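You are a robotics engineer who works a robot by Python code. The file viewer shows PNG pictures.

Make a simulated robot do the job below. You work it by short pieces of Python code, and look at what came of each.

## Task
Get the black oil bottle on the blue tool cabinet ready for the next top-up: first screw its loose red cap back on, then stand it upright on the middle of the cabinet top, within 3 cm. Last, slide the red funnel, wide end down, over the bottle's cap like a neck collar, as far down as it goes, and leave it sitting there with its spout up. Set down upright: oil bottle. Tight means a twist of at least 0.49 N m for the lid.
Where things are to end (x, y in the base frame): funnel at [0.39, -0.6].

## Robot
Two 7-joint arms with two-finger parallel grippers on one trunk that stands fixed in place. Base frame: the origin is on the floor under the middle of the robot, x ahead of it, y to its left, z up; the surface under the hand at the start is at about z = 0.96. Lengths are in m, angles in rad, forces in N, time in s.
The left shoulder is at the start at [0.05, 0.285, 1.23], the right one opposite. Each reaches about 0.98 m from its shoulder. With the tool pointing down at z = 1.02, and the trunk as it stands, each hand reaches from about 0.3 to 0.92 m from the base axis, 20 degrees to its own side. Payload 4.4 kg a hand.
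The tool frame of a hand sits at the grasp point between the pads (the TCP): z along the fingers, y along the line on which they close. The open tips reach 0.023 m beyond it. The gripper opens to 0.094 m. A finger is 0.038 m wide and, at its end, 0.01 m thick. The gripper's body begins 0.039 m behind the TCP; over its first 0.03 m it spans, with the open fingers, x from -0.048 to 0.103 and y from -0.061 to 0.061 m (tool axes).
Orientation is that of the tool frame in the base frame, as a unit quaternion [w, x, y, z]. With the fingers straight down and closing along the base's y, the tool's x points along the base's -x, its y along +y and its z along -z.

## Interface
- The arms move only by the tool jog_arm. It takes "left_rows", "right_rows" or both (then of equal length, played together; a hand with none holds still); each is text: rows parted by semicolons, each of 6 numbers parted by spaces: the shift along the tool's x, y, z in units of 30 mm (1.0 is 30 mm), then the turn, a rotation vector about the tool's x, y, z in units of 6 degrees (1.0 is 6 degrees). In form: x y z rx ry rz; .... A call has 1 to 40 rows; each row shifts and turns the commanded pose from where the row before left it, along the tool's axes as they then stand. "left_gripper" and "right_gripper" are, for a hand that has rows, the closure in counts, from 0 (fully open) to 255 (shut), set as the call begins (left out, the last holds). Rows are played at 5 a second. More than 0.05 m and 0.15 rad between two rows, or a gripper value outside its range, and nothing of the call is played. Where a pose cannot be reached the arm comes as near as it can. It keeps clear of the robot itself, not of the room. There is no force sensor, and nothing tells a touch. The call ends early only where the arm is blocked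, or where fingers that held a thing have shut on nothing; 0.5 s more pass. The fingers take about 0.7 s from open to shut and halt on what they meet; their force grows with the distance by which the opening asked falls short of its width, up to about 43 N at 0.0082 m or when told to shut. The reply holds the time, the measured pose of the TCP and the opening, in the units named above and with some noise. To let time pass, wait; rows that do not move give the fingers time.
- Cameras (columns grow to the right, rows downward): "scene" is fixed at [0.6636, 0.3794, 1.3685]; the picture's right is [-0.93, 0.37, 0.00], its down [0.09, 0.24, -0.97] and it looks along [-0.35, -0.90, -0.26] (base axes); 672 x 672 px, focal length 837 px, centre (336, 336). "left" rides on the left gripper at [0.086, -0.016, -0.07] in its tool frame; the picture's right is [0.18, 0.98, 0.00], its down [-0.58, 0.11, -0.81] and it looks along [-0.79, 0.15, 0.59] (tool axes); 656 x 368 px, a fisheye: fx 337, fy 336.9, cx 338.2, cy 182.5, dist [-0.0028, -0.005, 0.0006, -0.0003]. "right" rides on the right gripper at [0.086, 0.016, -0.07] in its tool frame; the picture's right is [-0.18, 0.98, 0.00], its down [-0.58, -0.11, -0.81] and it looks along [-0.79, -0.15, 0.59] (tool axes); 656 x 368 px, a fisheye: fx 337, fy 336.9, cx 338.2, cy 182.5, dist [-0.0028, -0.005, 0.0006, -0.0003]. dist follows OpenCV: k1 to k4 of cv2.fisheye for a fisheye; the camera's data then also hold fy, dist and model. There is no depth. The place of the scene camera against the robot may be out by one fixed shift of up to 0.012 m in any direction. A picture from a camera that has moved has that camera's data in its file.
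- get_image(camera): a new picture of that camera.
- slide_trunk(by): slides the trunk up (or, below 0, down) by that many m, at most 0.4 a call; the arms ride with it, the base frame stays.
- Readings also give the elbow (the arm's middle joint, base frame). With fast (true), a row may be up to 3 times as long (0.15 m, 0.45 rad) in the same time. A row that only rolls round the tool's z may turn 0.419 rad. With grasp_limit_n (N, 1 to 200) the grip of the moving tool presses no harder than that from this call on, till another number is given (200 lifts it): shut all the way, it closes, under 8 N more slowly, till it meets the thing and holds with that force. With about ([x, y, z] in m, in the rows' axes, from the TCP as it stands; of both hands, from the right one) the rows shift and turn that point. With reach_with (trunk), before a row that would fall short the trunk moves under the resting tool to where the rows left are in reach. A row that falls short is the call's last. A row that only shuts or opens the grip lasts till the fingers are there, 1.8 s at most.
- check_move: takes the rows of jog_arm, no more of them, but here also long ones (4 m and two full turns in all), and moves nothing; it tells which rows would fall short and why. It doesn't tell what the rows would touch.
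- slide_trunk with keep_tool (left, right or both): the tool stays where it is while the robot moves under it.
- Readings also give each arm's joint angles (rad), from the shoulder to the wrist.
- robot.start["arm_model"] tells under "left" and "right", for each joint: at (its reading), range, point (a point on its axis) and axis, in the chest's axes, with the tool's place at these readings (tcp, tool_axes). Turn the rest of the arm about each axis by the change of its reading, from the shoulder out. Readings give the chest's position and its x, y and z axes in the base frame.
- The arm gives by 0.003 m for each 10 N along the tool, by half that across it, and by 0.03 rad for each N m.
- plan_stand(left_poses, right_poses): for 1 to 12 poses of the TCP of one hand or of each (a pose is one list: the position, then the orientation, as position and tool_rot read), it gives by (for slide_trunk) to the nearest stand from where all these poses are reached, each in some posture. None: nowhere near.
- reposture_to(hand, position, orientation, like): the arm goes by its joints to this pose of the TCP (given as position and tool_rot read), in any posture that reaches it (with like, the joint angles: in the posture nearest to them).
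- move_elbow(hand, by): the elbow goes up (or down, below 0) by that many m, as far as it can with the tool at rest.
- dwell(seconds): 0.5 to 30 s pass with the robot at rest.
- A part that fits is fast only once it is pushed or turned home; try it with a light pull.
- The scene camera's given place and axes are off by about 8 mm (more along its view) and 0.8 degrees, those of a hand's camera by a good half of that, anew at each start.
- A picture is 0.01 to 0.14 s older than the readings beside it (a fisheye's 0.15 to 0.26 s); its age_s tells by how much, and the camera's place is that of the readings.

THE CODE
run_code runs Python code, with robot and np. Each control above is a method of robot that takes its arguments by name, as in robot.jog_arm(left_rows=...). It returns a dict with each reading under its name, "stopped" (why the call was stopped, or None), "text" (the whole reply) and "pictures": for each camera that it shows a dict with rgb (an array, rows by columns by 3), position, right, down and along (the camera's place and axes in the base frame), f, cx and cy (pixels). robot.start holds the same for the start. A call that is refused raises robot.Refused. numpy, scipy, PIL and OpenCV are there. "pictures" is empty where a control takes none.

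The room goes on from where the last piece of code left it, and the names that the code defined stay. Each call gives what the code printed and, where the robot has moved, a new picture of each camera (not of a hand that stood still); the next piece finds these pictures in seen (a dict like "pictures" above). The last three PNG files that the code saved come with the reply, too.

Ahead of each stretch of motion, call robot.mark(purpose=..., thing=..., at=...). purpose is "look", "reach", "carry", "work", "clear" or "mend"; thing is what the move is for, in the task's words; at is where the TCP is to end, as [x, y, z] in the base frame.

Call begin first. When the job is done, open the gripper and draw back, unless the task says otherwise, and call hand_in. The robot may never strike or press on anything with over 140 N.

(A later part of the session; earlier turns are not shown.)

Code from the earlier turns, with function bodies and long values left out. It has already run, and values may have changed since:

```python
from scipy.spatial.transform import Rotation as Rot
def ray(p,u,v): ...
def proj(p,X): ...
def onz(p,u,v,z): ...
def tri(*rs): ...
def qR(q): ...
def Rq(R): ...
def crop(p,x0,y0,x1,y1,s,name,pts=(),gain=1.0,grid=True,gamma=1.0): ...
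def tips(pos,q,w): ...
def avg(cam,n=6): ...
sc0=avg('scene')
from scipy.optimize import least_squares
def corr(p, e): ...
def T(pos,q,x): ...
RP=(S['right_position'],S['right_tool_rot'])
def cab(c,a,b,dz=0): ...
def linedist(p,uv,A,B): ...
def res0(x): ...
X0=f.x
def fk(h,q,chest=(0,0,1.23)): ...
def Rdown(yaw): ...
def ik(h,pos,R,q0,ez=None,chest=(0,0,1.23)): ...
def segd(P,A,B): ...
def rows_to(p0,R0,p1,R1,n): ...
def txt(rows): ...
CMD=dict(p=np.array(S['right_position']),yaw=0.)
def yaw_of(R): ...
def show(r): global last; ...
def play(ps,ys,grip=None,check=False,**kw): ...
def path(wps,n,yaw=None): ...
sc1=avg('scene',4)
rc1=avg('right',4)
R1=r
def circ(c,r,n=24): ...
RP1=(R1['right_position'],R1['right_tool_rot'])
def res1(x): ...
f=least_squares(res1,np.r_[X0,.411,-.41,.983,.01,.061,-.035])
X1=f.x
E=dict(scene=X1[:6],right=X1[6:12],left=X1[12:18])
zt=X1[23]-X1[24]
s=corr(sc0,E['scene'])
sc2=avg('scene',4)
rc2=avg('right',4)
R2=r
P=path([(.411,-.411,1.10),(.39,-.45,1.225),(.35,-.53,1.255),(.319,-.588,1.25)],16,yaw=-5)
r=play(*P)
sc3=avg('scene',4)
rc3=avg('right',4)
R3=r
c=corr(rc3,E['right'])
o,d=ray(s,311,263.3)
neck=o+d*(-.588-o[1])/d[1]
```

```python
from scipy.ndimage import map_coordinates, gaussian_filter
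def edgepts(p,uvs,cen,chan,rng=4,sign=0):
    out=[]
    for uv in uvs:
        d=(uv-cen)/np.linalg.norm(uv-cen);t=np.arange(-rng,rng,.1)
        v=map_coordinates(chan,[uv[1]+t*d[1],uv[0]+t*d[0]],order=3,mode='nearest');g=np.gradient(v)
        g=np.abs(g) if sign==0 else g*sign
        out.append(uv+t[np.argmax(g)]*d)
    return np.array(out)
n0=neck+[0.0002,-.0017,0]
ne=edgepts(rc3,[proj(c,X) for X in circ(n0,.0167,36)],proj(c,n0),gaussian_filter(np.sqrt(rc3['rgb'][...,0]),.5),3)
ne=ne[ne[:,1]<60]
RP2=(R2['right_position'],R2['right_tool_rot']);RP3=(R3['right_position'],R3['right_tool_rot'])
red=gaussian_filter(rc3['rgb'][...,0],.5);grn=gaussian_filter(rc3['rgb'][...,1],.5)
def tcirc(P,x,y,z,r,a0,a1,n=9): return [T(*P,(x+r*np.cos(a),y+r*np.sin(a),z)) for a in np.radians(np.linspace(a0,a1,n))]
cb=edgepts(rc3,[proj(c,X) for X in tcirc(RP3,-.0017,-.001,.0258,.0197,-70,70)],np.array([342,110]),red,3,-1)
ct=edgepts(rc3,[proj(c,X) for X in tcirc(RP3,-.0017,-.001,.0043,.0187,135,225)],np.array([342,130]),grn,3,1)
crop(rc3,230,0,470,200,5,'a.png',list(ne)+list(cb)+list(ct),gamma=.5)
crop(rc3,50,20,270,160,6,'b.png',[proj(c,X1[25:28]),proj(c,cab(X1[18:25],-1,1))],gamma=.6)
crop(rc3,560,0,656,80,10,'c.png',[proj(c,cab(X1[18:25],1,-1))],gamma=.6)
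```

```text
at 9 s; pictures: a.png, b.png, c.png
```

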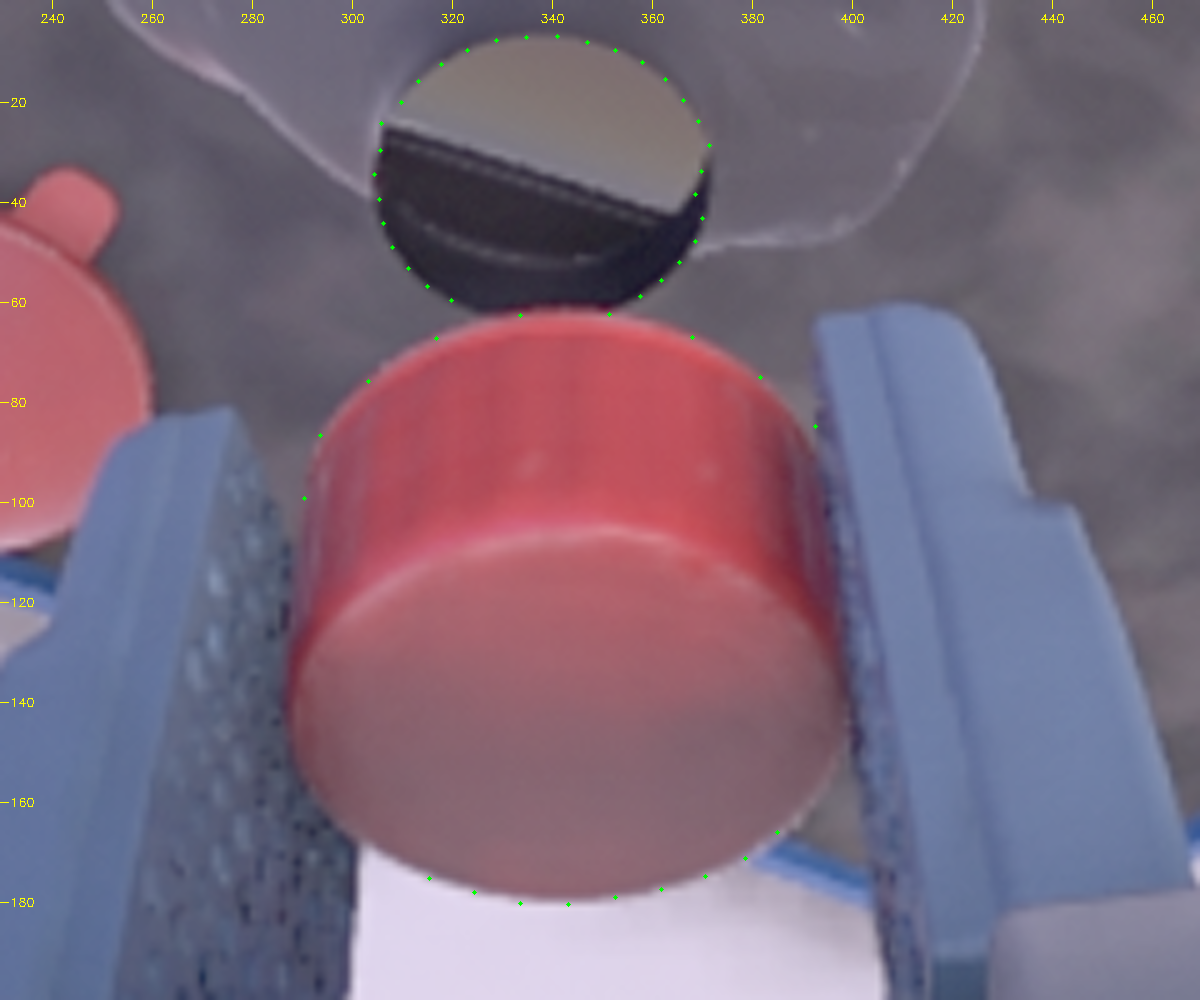

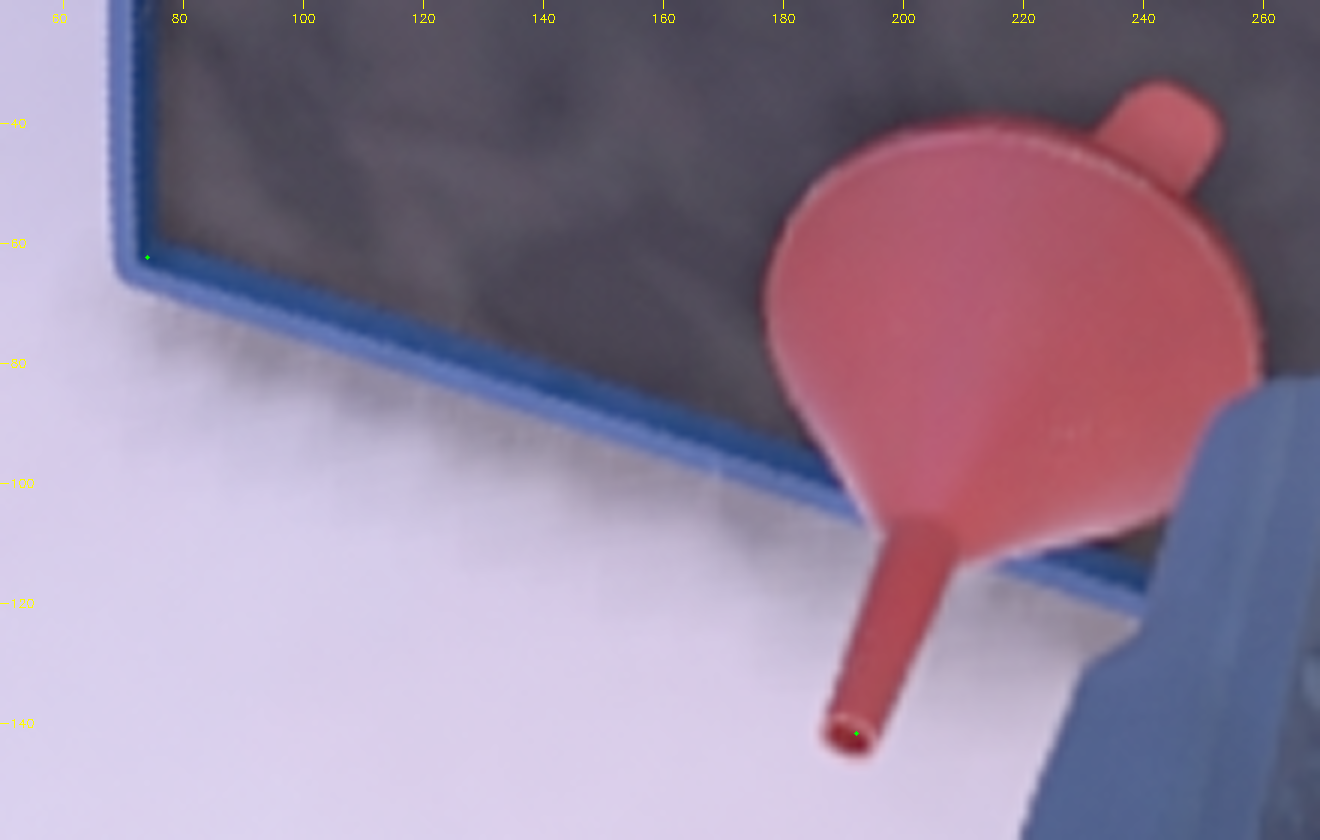

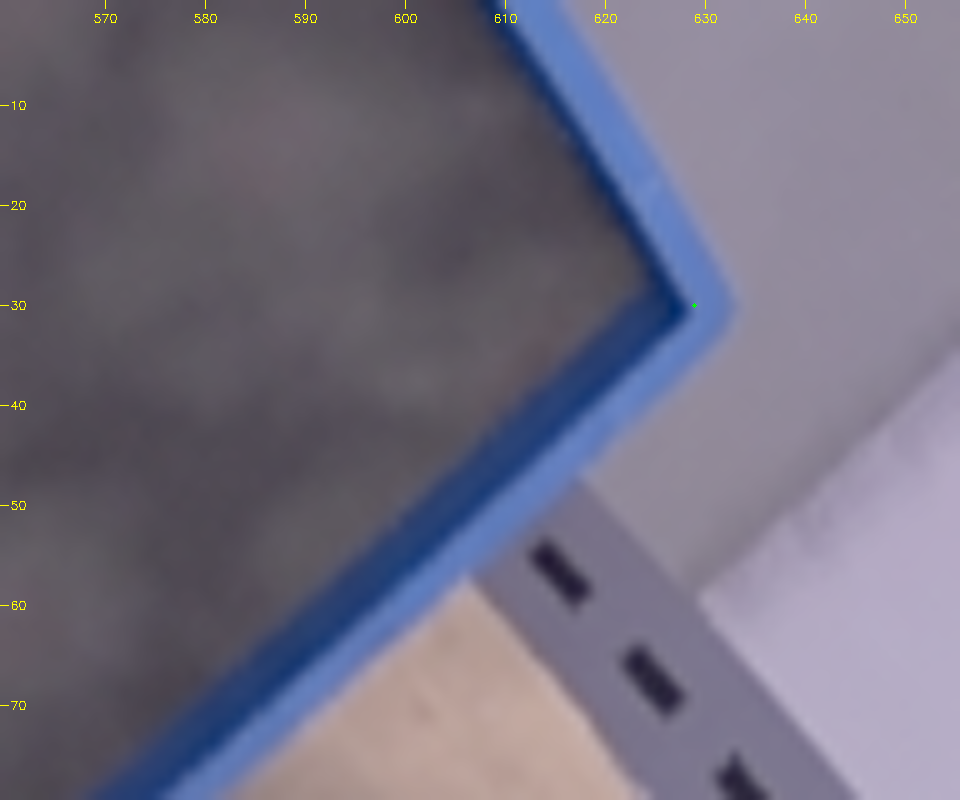

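```python
def circres(p,uvs,cen,r,n=np.array([0,0,1.])):
    out=[]
    for uv in uvs:
        o,d=ray(p,*uv);X=o+d*((cen-o)@n)/(d@n);out.append(np.linalg.norm(X-cen)-r)
    return np.array(out)
def res2(x):
    es,er,c=x[:6],x[6:12],x[18:25];sx,sy,sz=x[31:34];nk=x[34:37];nr=x[37];cx,cy,cz,cr=x[38:42]
    s,r3=corr(sc0,es),corr(rc3,er)
    R=[res1(x[:34])]
    for P,sg,uv in [(RP2,-1,(290,452)),(RP2,1,(308.3,449.1)),(RP3,-1,(309.1,173.3)),(RP3,1,(325.4,172.9))]:
        R.append((proj(s,T(*P,(sg*sx,sy-.0471+.0192,sz)))-uv)/.4)
    for X,uv in [((.019,-.0195,.023),(276,80.5)),((.019,.0195,.023),(392.3,62.5))]:R.append((proj(r3,T(*RP3,X))-uv)/1.5)
    R.append((proj(r3,cab(c,1,-1))-(628.3,30.7))/.7);R.append((proj(r3,cab(c,-1,1))-(72.3,63.7))/.7);R.append((proj(r3,x[25:28])-(191,141.7))/.7)
    R.append(circres(r3,ne,nk,nr)/.0007);R.append((proj(s,nk)-(311,263.2))/.4)
    n=qR(RP3[1])[:,2]
    R.append(circres(r3,cb,T(*RP3,(cx,cy,cz)),cr,n)/.0005);R.append(circres(r3,ct,T(*RP3,(cx,cy,cz-.0212)),cr-.0008,n)/.0005)
    R.append([(R2['right_position'][2]-cz-(c[5]-c[6]))/.0004,cy/.0004,(cr-.0197)/.0003])
    return np.concatenate(R)
f=least_squares(res2,np.r_[X1,n0,.0167,-.0017,0,.0258,.0197]);X2=f.x
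print(f.cost,X2[:6],X2[6:12],X2[18:25],X2[25:34],X2[34:],sep='\n');print(f.fun.round(1))
print(np.sqrt(np.diag(np.linalg.inv(f.jac.T@f.jac)))[25:])
E=dict(scene=X2[:6],right=X2[6:12],left=X2[12:18]);zt=X2[23]-X2[24];print(zt)
s=corr(sc0,E['scene']);neck=X2[34:37]
print('neck in tool',qR(RP3[1]).T@(neck-RP3[0]))
print('cap left edge in scene',min(proj(s,X)[0] for X in tcirc(RP3,*X2[38:42],0,360,60)),min(proj(s,X)[0] for X in circ(neck,X2[37],60)),max(proj(s,X)[0] for X in circ(neck,X2[37],60)))
```

```text
67.55718620870792
[-0.      0.0027 -0.0025 -0.0168 -0.0039  0.0065]
[-0.0001  0.0042  0.0038  0.0004 -0.0056 -0.0047]
[ 0.39   -0.6002  0.7886  0.6606  0.4406  0.9682  0.0092]
[ 0.4352 -0.789   1.0837  0.4106 -0.4103  0.9807  0.01    0.061  -0.0327]
[ 0.3193 -0.5893  1.1697  0.0168 -0.0002 -0.0005  0.0257  0.0197]
[-0.   0.5 -0.3 -1.7 -0.4  0.6 -0.   1.4  1.3  0.1 -1.1 -0.9 -1.9 -0.8
  1.2  0.4  1.   0.8  1.  -0.1 -0.  -0.3  0.8 -0.2  1.4  0.1  1.1 -0.
 -1.   0.4  0.4  0.2  0.4  0.5  0.6  1.9 -2.4  1.  -1.9  2.4  0.  -0.7
  0.3  1.9  0.  -0.9 -1.1  0.1 -0.7  0.  -0.4 -0.1 -0.4 -0.4 -0.6 -0.2
 -0.2  0.4  0.8 -0.4 -0.1 -0.5 -0.8 -0.2 -0.2  0.6  1.1  0.6  0.4  0.2
  0.3 -0.6  0.3 -0.1  0.  -0.1  0.   0.1 -0.9 -0.6 -0.9 -0.1 -0.8 -0.4
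 -0.4 -1.1 -0.6 -0.6 -2.5 -0.8 -2.6  0.  -0.  -0.3  0.2  1.5 -0.4  0.4
 -0.  -1.3  0.4  0.5 -0.7  1.   0.7  1.   2.7  0.4  2.7  0.1  0.3  1.4
  0.7  1.2  1.7 -2.3 -0.  -1.9  0.8 -0.8  1.7 -1.6  0.5 -0.1  0.4  0.2
  0.2  0.4 -0.1 -1.8 -1.1  0.6  0.5  0.2  0.3  0.3  0.1 -0.1  0.  -0.1
  0.1  0.  -0.  -0.1 -0.3  0.6 -0.6 -0.2 -0.6 -0.2  0.2  0.3  0.4  0.3
 -0.5 -0.3  0.4  0.6 -0.1 -0.2 -0.4 -0.4 -0.4 -0.2  1.4 -1.  -0.3 -0.4
 -0.4 -0.5  0.5  1.   0.1  0.1  0.1 -1.3 -0.1]
[0.0007 0.0013 0.001  0.0004 0.0005 0.0006 0.0002 0.0007 0.0004 0.0004
 0.0003 0.0006 0.0002 0.0006 0.0003 0.0006 0.0002]
0.9590313539470524
neck in tool [-0.0002 -0.003   0.0801]
cap left edge in scene 294.64594611083476 297.346028418785 324.20203643781605
at 9 s; pictures: none, as the robot has not moved
```

```python
robot.mark(purpose='carry',thing='red cap',at=[.319,-.590,1.182])
r=play(*path([(.3188,-.5903,1.1985)],5))
sc4=avg('scene',4);rc4=avg('right',4);R4=r
c=corr(rc4,E['right'])
crop(rc4,230,0,470,200,5,'a.png',[proj(c,X) for X in circ(neck,.0168)+circ(neck-[0,0,.01],.0168)],gamma=.5)
crop(sc4,270,210,350,300,12,'b.png',gamma=.6)
```

```text
t 10.6 stop None pos [0.3192, -0.5902, 1.1992] dpos mm [0.4 0.1 0.7] yawcmd -5.0 rot err [ 0.0058 -0.0043 -0.0008] w 0.0384 
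  q [0.834, 2.054, -0.719, 2.149, -1.208, 1.536, -2.824] elbow [-0.0746, -0.6634, 1.3678] chest [0.0005, -0.0, 1.23]
at 11 s; pictures: scene, right, a.png, b.png
```

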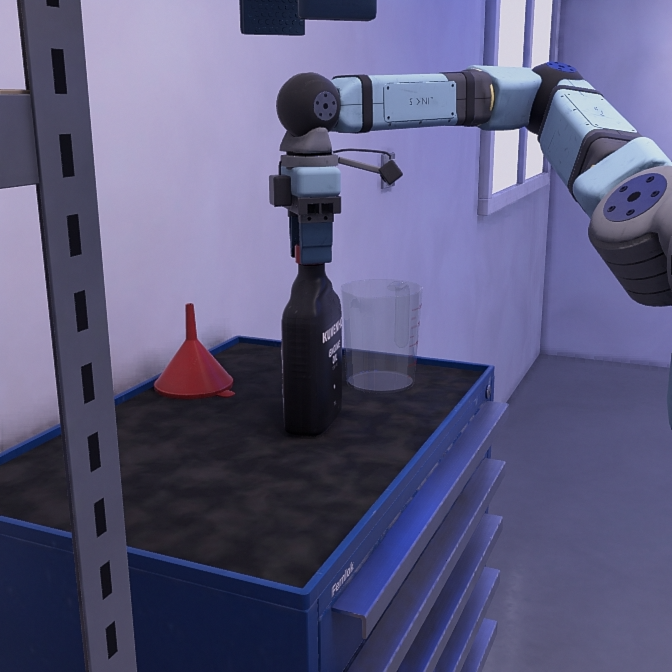

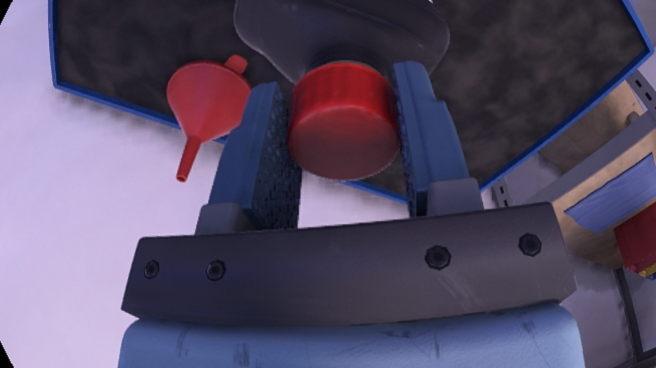

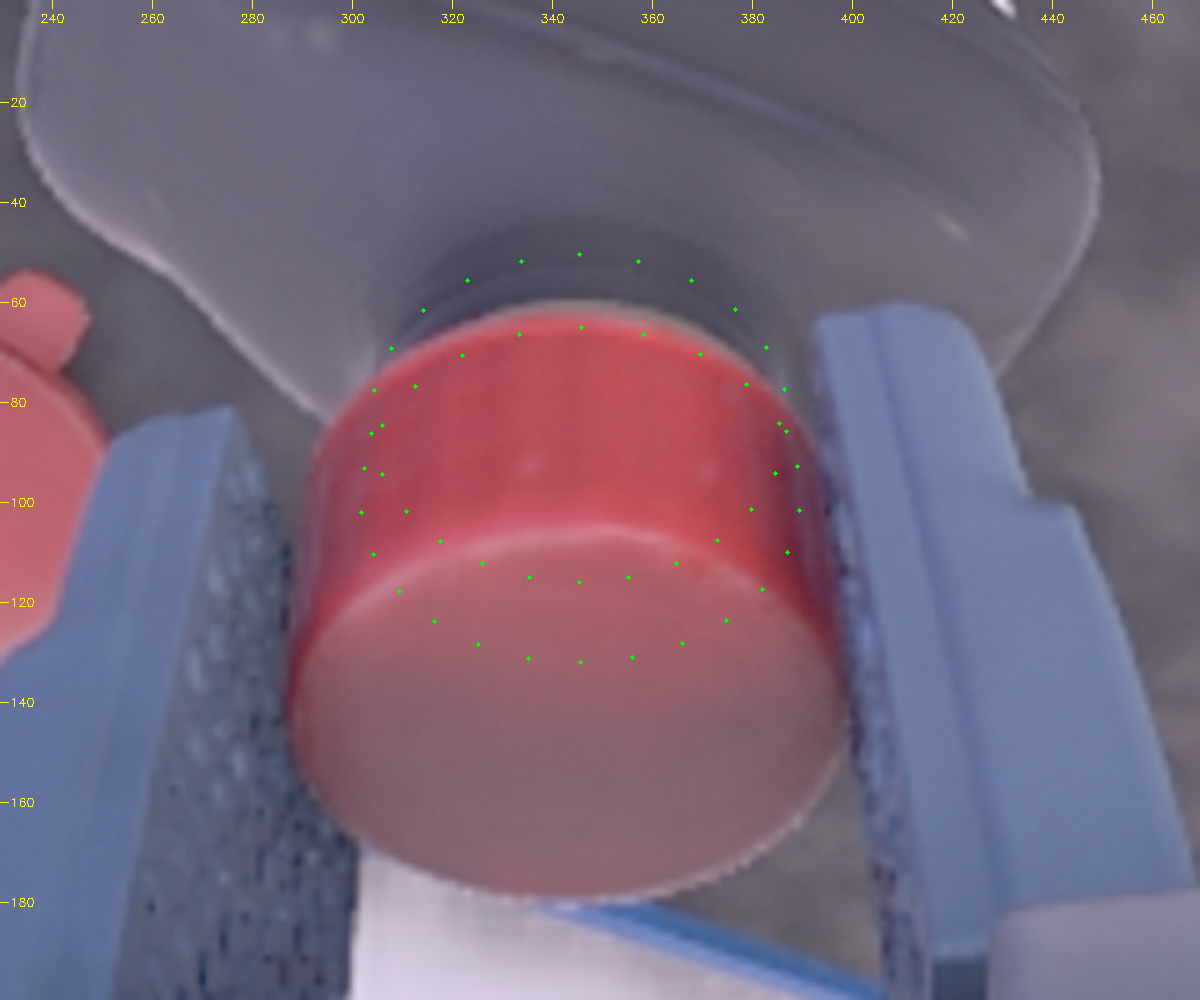

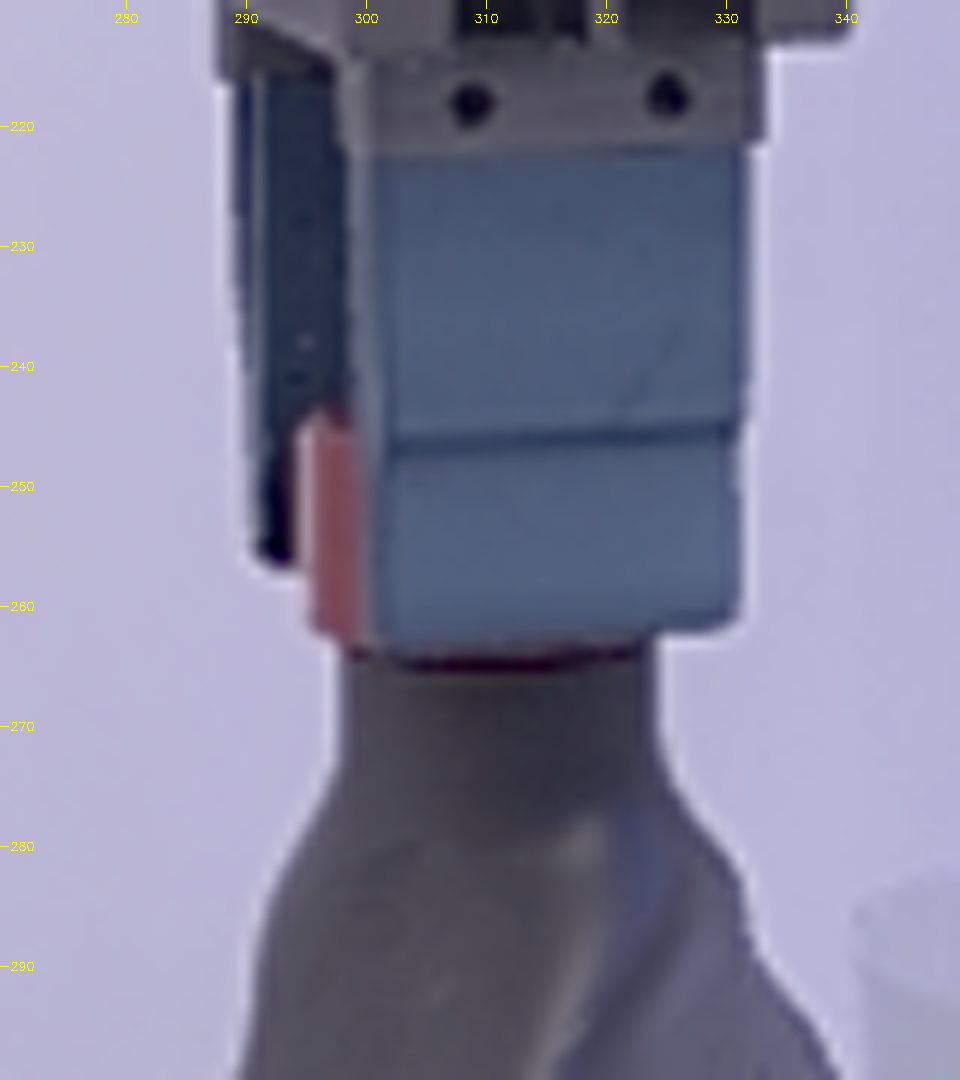

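```python
RP4=(R4['right_position'],R4['right_tool_rot'])
sx,sy,sz=X2[31:34]
for P in(RP2,RP3,RP4): print([proj(s,T(*P,(sg*sx,sy-.0471+.0192,sz))) for sg in(-1,1)],proj(s,T(*P,X2[38:41])))
print(proj(s,neck))
for p,P in((rc1,RP1),(rc2,RP2),(rc3,RP3),(rc4,RP4)):
    R=qR(P[1]);print(R.T@(p['position']-P[0]),R.T@p['along'],R.T@p['right'])
crop(rc4,40,40,270,200,6,'a.png',[proj(c,X2[25:28]),proj(c,cab(X2[18:25],-1,1))],gamma=.6)
d=dict(sc4);d['rgb']=128+3*(sc4['rgb']-sc3['rgb']*sc4['rgb'][300:].mean()/sc3['rgb'][300:].mean())
crop(d,260,230,380,450,5,'b.png')
print(proj(c,cab(X2[18:25],1,-1)))
crop(rc4,560,0,656,80,10,'c.png',[proj(c,cab(X2[18:25],1,-1))],gamma=.6)
print(robot.get_image(camera='right')['text'])
```

```text
[array([291.0772, 452.1407]), array([309.3924, 449.1283])] [291.0879 488.7258]
[array([309.2397, 173.8649]), array([325.697 , 173.3994])] [310.6687 219.7899]
[array([308.8056, 216.7128]), array([324.9857, 216.0226])] [310.2603 259.9371]
[310.7859 263.0747]
[ 0.0879  0.0163 -0.0695] [-0.7933 -0.1496  0.5901] [-0.186   0.9826 -0.0011]
[ 0.0866  0.0155 -0.07  ] [-0.7946 -0.1489  0.5886] [-0.1844  0.9829 -0.0003]
[ 0.087   0.0153 -0.0706] [-0.7918 -0.1504  0.5918] [-0.1863  0.9825  0.0005]
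[ 0.0875  0.0154 -0.069 ] [-0.792  -0.1488  0.5922] [-0.1833  0.9831  0.0021]
[650.6207  52.4746]
taken
at 11 s; pictures: a.png, b.png, c.png
```

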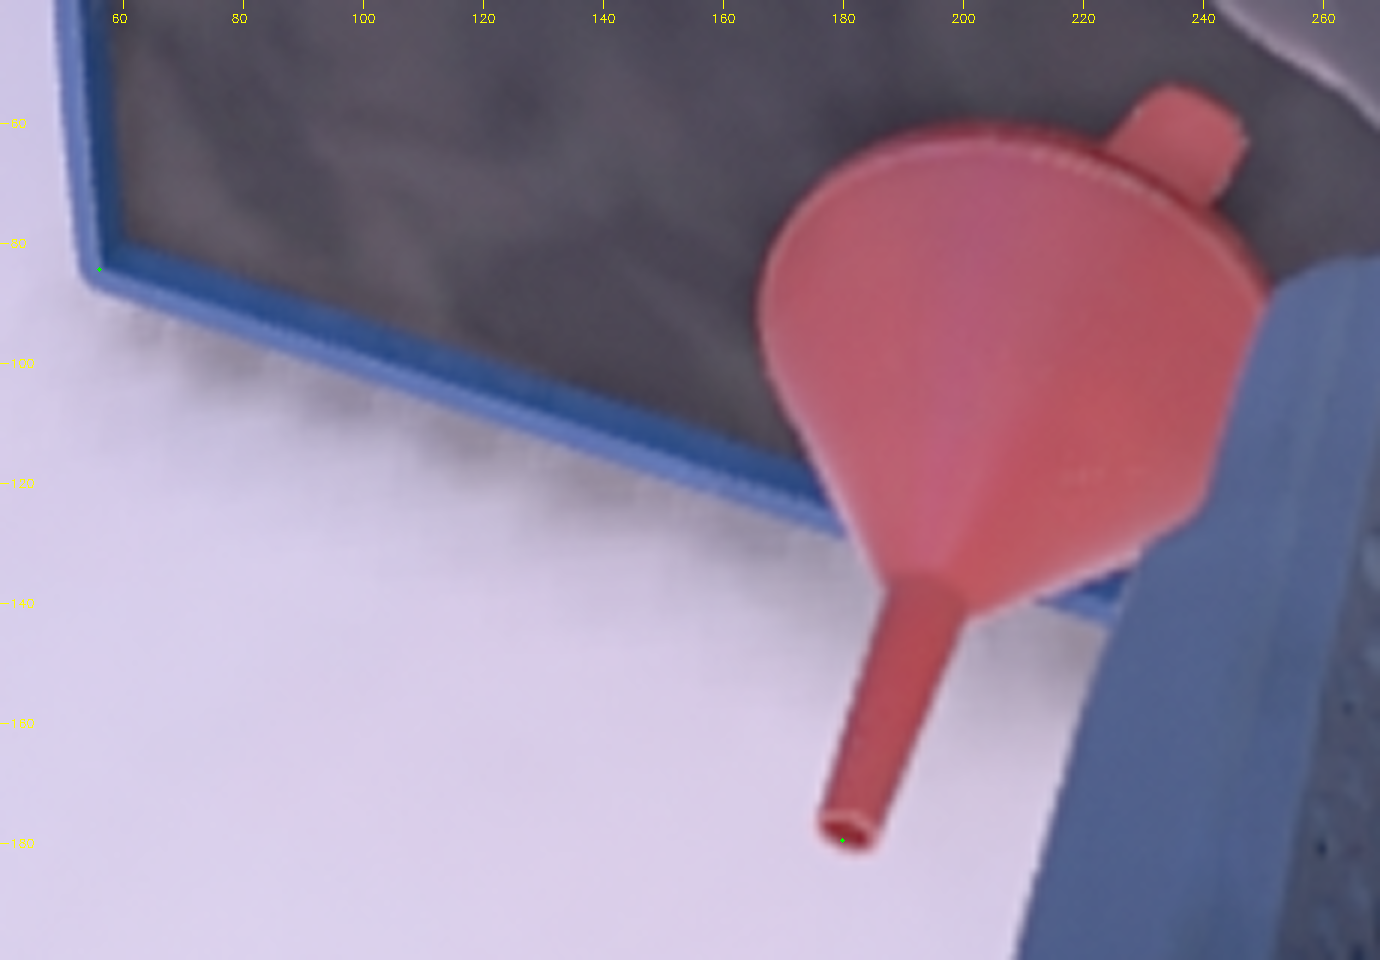

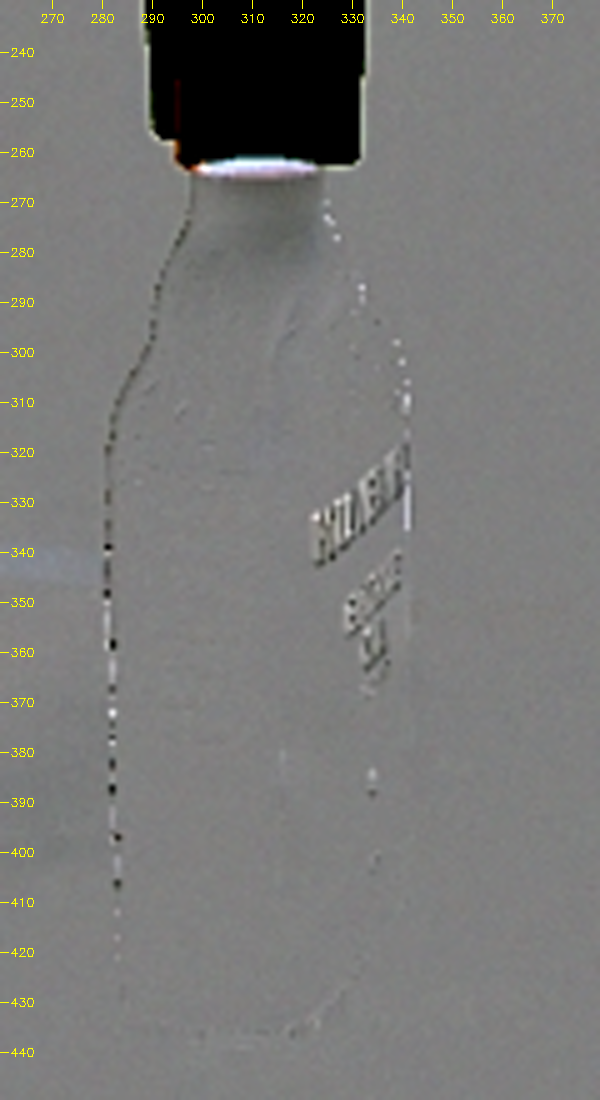

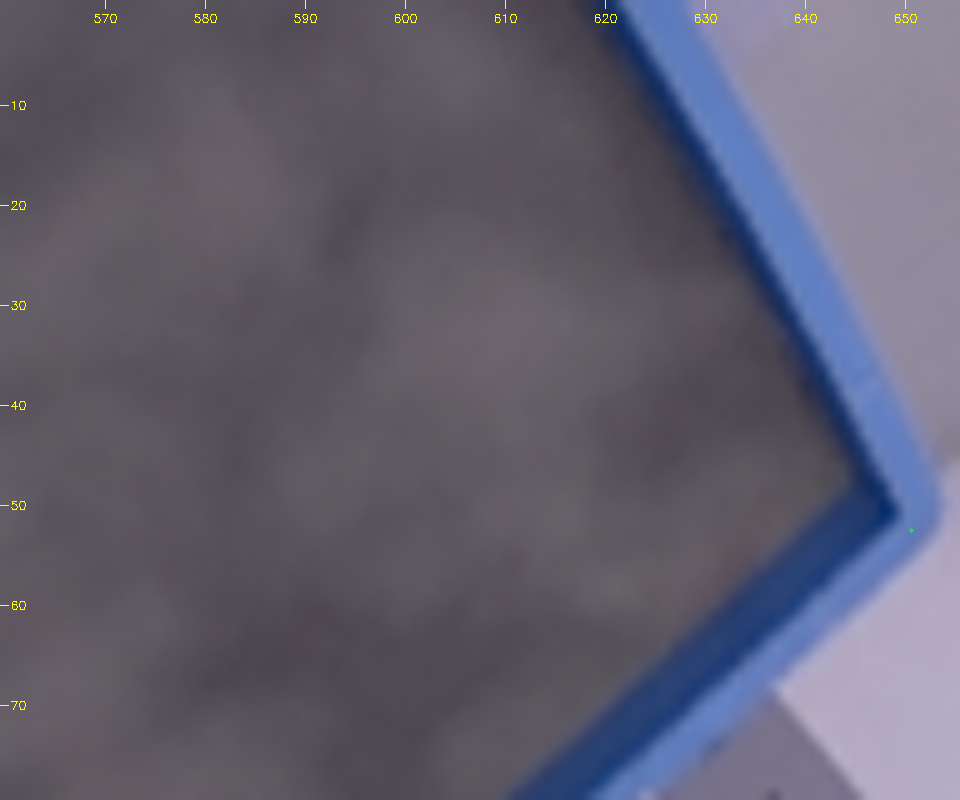

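```python
def jfk(r):
    p,R,_=fk('right',r['right_joint angles'],np.array(r['chest position']))
    print('  FK dpos mm',((p-CMD['p'])*1000).round(1),'rot',Rot.from_matrix(R@Rdown(CMD['yaw']).T).as_rotvec())
jfk(R4)
ps=[(.3178,-.5895,z) for z in(1.197,1.194,1.190,1.186,1.183,1.180)]
r=play(ps,[-5]*len(ps));jfk(r)
sc5=avg('scene',4);rc5=avg('right',4);R5=r
crop(rc5,230,0,470,200,5,'a.png',list(cb)+list(ct),gamma=.5)
crop(sc5,270,210,350,300,12,'b.png',gamma=.6)
```

```text
FK dpos mm [-0.   0.8 -2. ] rot [ 0.0037 -0.0019 -0.0006]
t 11.9 stop None pos [0.3175, -0.5871, 1.1927] dpos mm [-0.3  2.4 12.7] yawcmd -5 rot err [-0.0023 -0.0059 -0.0008] w 0.0384 
  q [0.834, 2.056, -0.738, 2.155, -1.22, 1.517, -2.824] elbow [-0.0768, -0.6654, 1.3674] chest [-0.001, 0.0036, 1.2309]
  FK dpos mm [-0.7  2.7 10.5] rot [ 0.0013 -0.0042 -0.0019]
at 12 s; pictures: scene, right, left, a.png, b.png
```

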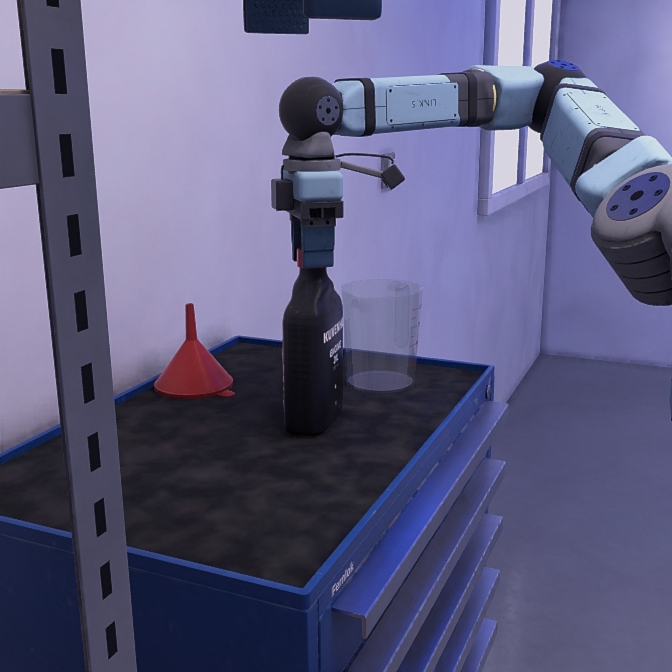

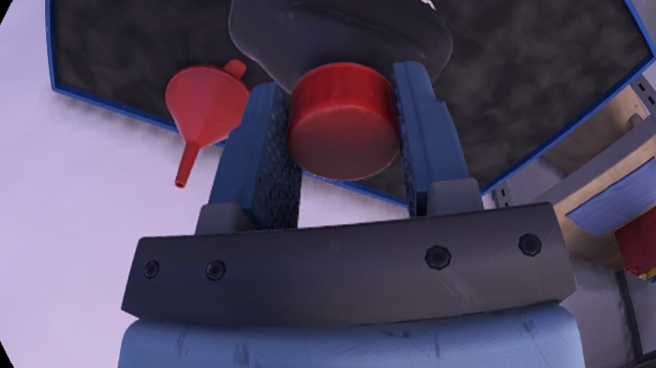

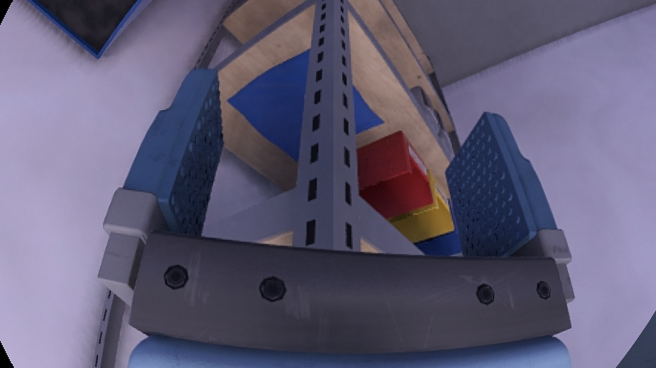

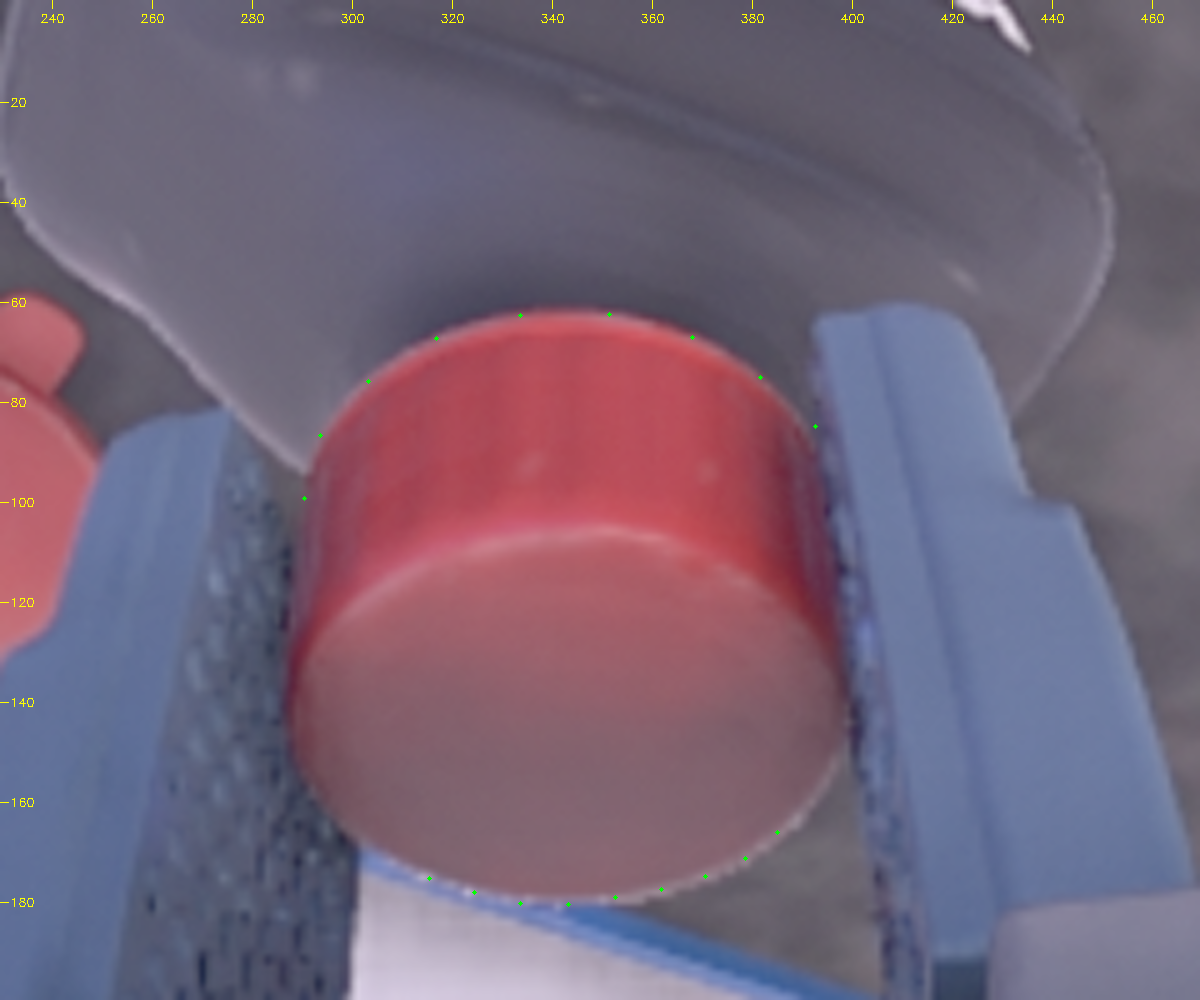

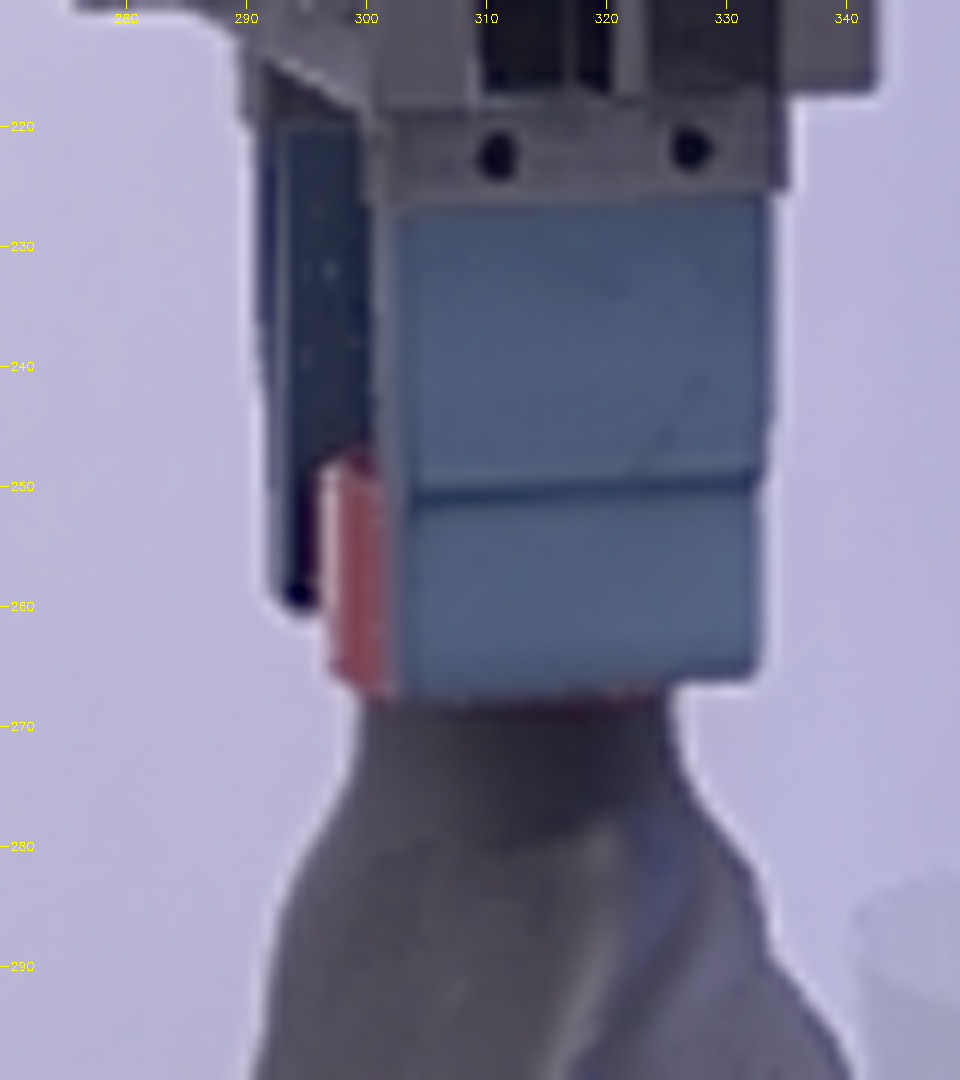

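```python
robot.mark(purpose='work',thing='red cap',at=[.319,-.590,1.186])
p0=CMD['p'].copy();p1=np.array([.3185,-.5903,1.187])
ps=[p0+(p1-p0)*t for t in(.45,.85,1)]+[p1]*6
ys=[-7,-13,-21,-35,-50,-65,-80,-92,-100]
r=play(ps,ys);jfk(r)
def look(n=4):
    global scN,rcN
    scN=avg('scene',n);rcN=avg('right',n)
    crop(rcN,230,0,470,200,4,'a.png',list(cb)+list(ct),gamma=.5)
    crop(scN,270,210,350,300,12,'b.png',gamma=.6)
    return scN,rcN
sc6,rc6=look();R6=r
```

```text
t 14.2 stop None pos [0.3181, -0.5886, 1.1921] dpos mm [-0.4  1.7  5.1] yawcmd -100 rot err [-0.0031 -0.0026  0.0032] w 0.0384 
  q [0.613, 2.196, -0.653, 2.155, -1.117, 1.351, -1.244] elbow [-0.0704, -0.6346, 1.4326] chest [-0.0003, 0.0011, 1.2279]
  FK dpos mm [-1.4  1.3  1.9] rot [-0.0015  0.0007  0.0031]
at 14 s; pictures: scene, right, a.png, b.png
```

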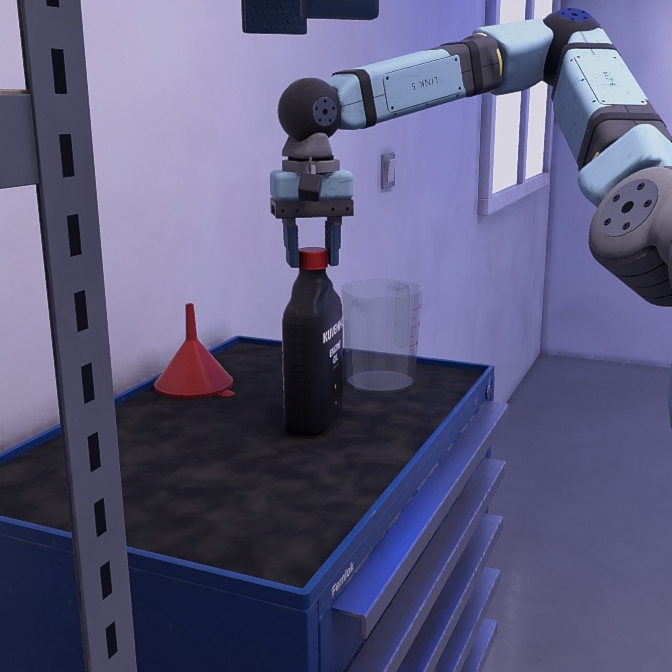

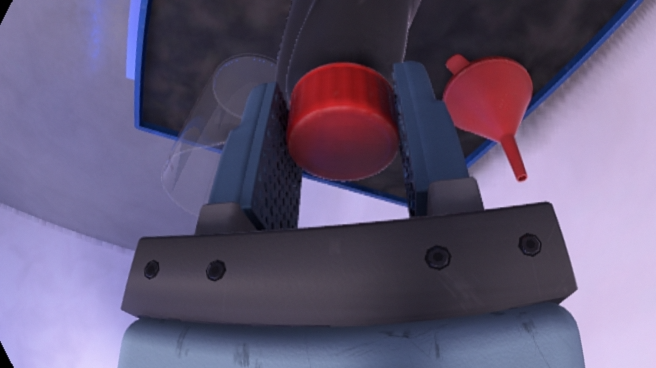

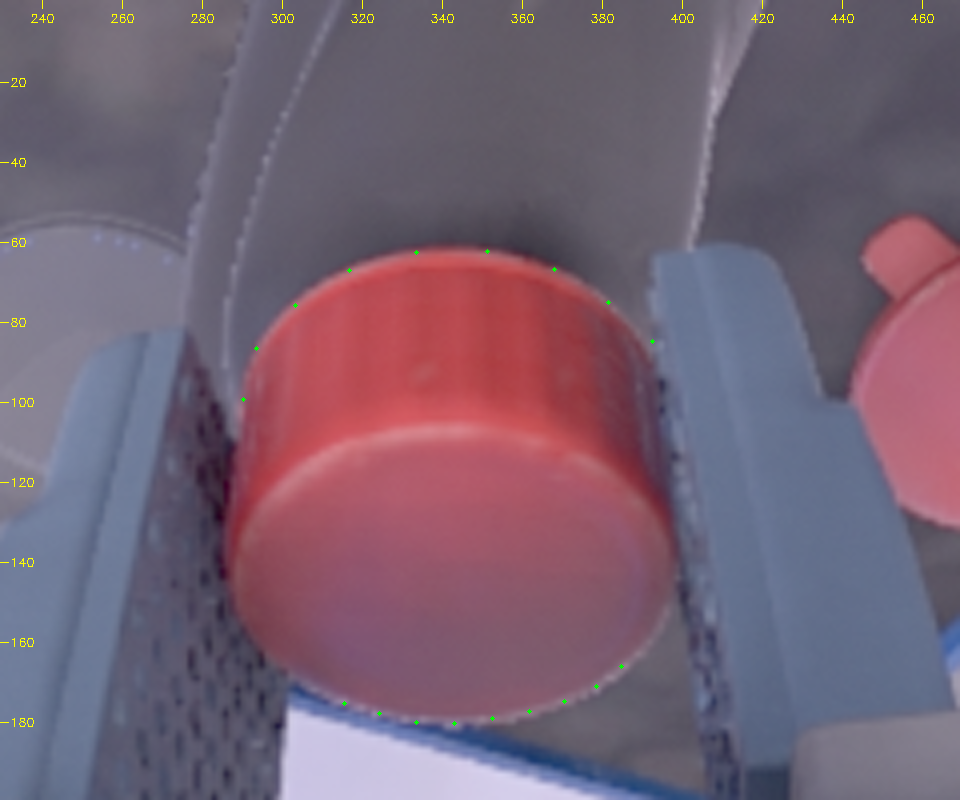

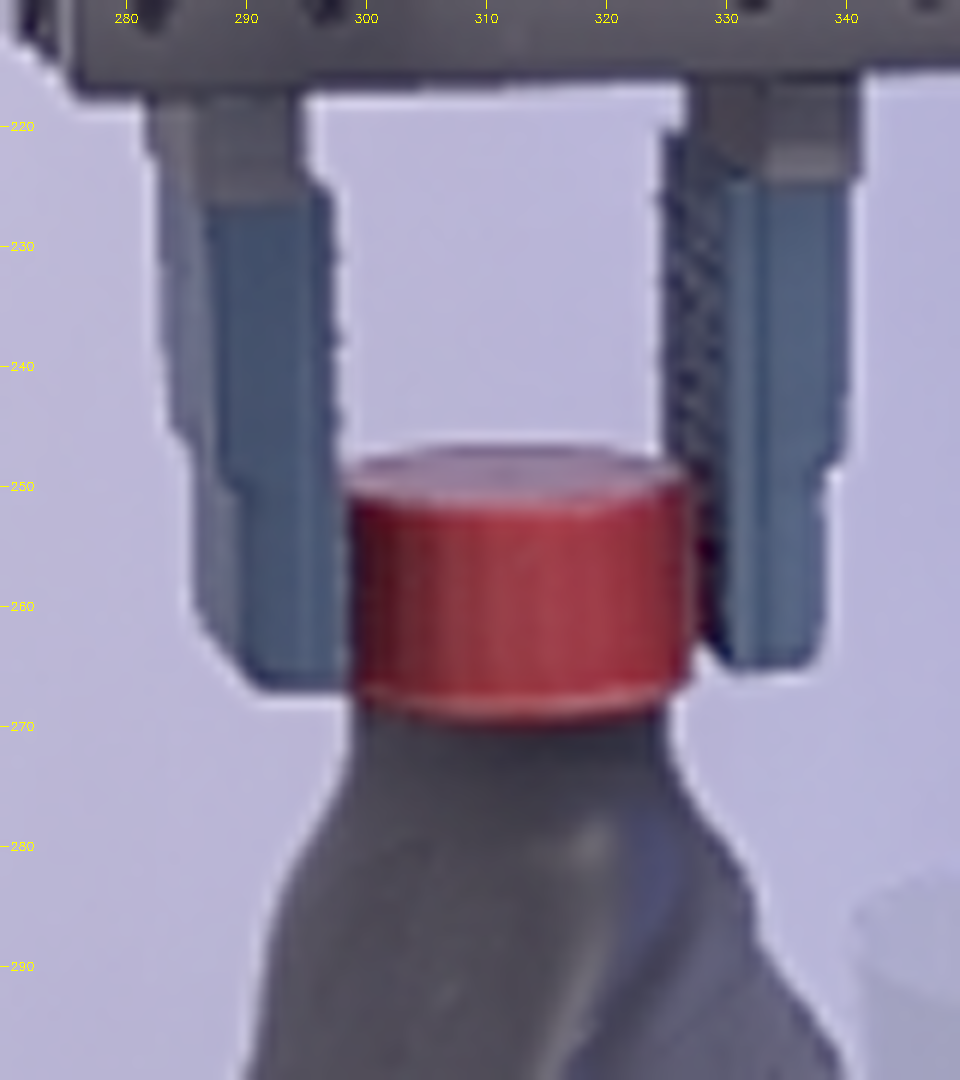

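```python
def turn(dy,z=None,rate=16,xy=None,**kw):
    p0=CMD['p'].copy();p1=p0.copy();y0=CMD['yaw']
    if z is not None:p1[2]=z
    if xy is not None:p1[:2]=xy
    sg=np.sign(dy);n=max(0,int(np.ceil((abs(dy)-14)/rate)))
    st=[7]+[(abs(dy)-14)/n]*n+[7]
    ys=y0+sg*np.cumsum(st);pm=(p0+p1)/2
    r=play([pm]*(n+1)+[p1],list(ys),**kw);jfk(r);return r
r=turn(-160,z=1.1845)
sc7,rc7=look();R7=r
```

```text
t 17.0 stop None pos [0.3169, -0.5898, 1.1897] dpos mm [-1.6  0.5  5.2] yawcmd -260.0 rot err [-0.0015  0.0013  0.0096] w 0.0384 
  q [0.454, 2.328, -0.635, 2.155, -1.007, 1.192, 1.454] elbow [-0.0591, -0.5957, 1.489] chest [-0.0005, 0.0011, 1.2284]
  FK dpos mm [-1.2  0.9  2.7] rot [ 0.001  -0.0006  0.0076]
at 17 s; pictures: scene, right, a.png, b.png
```

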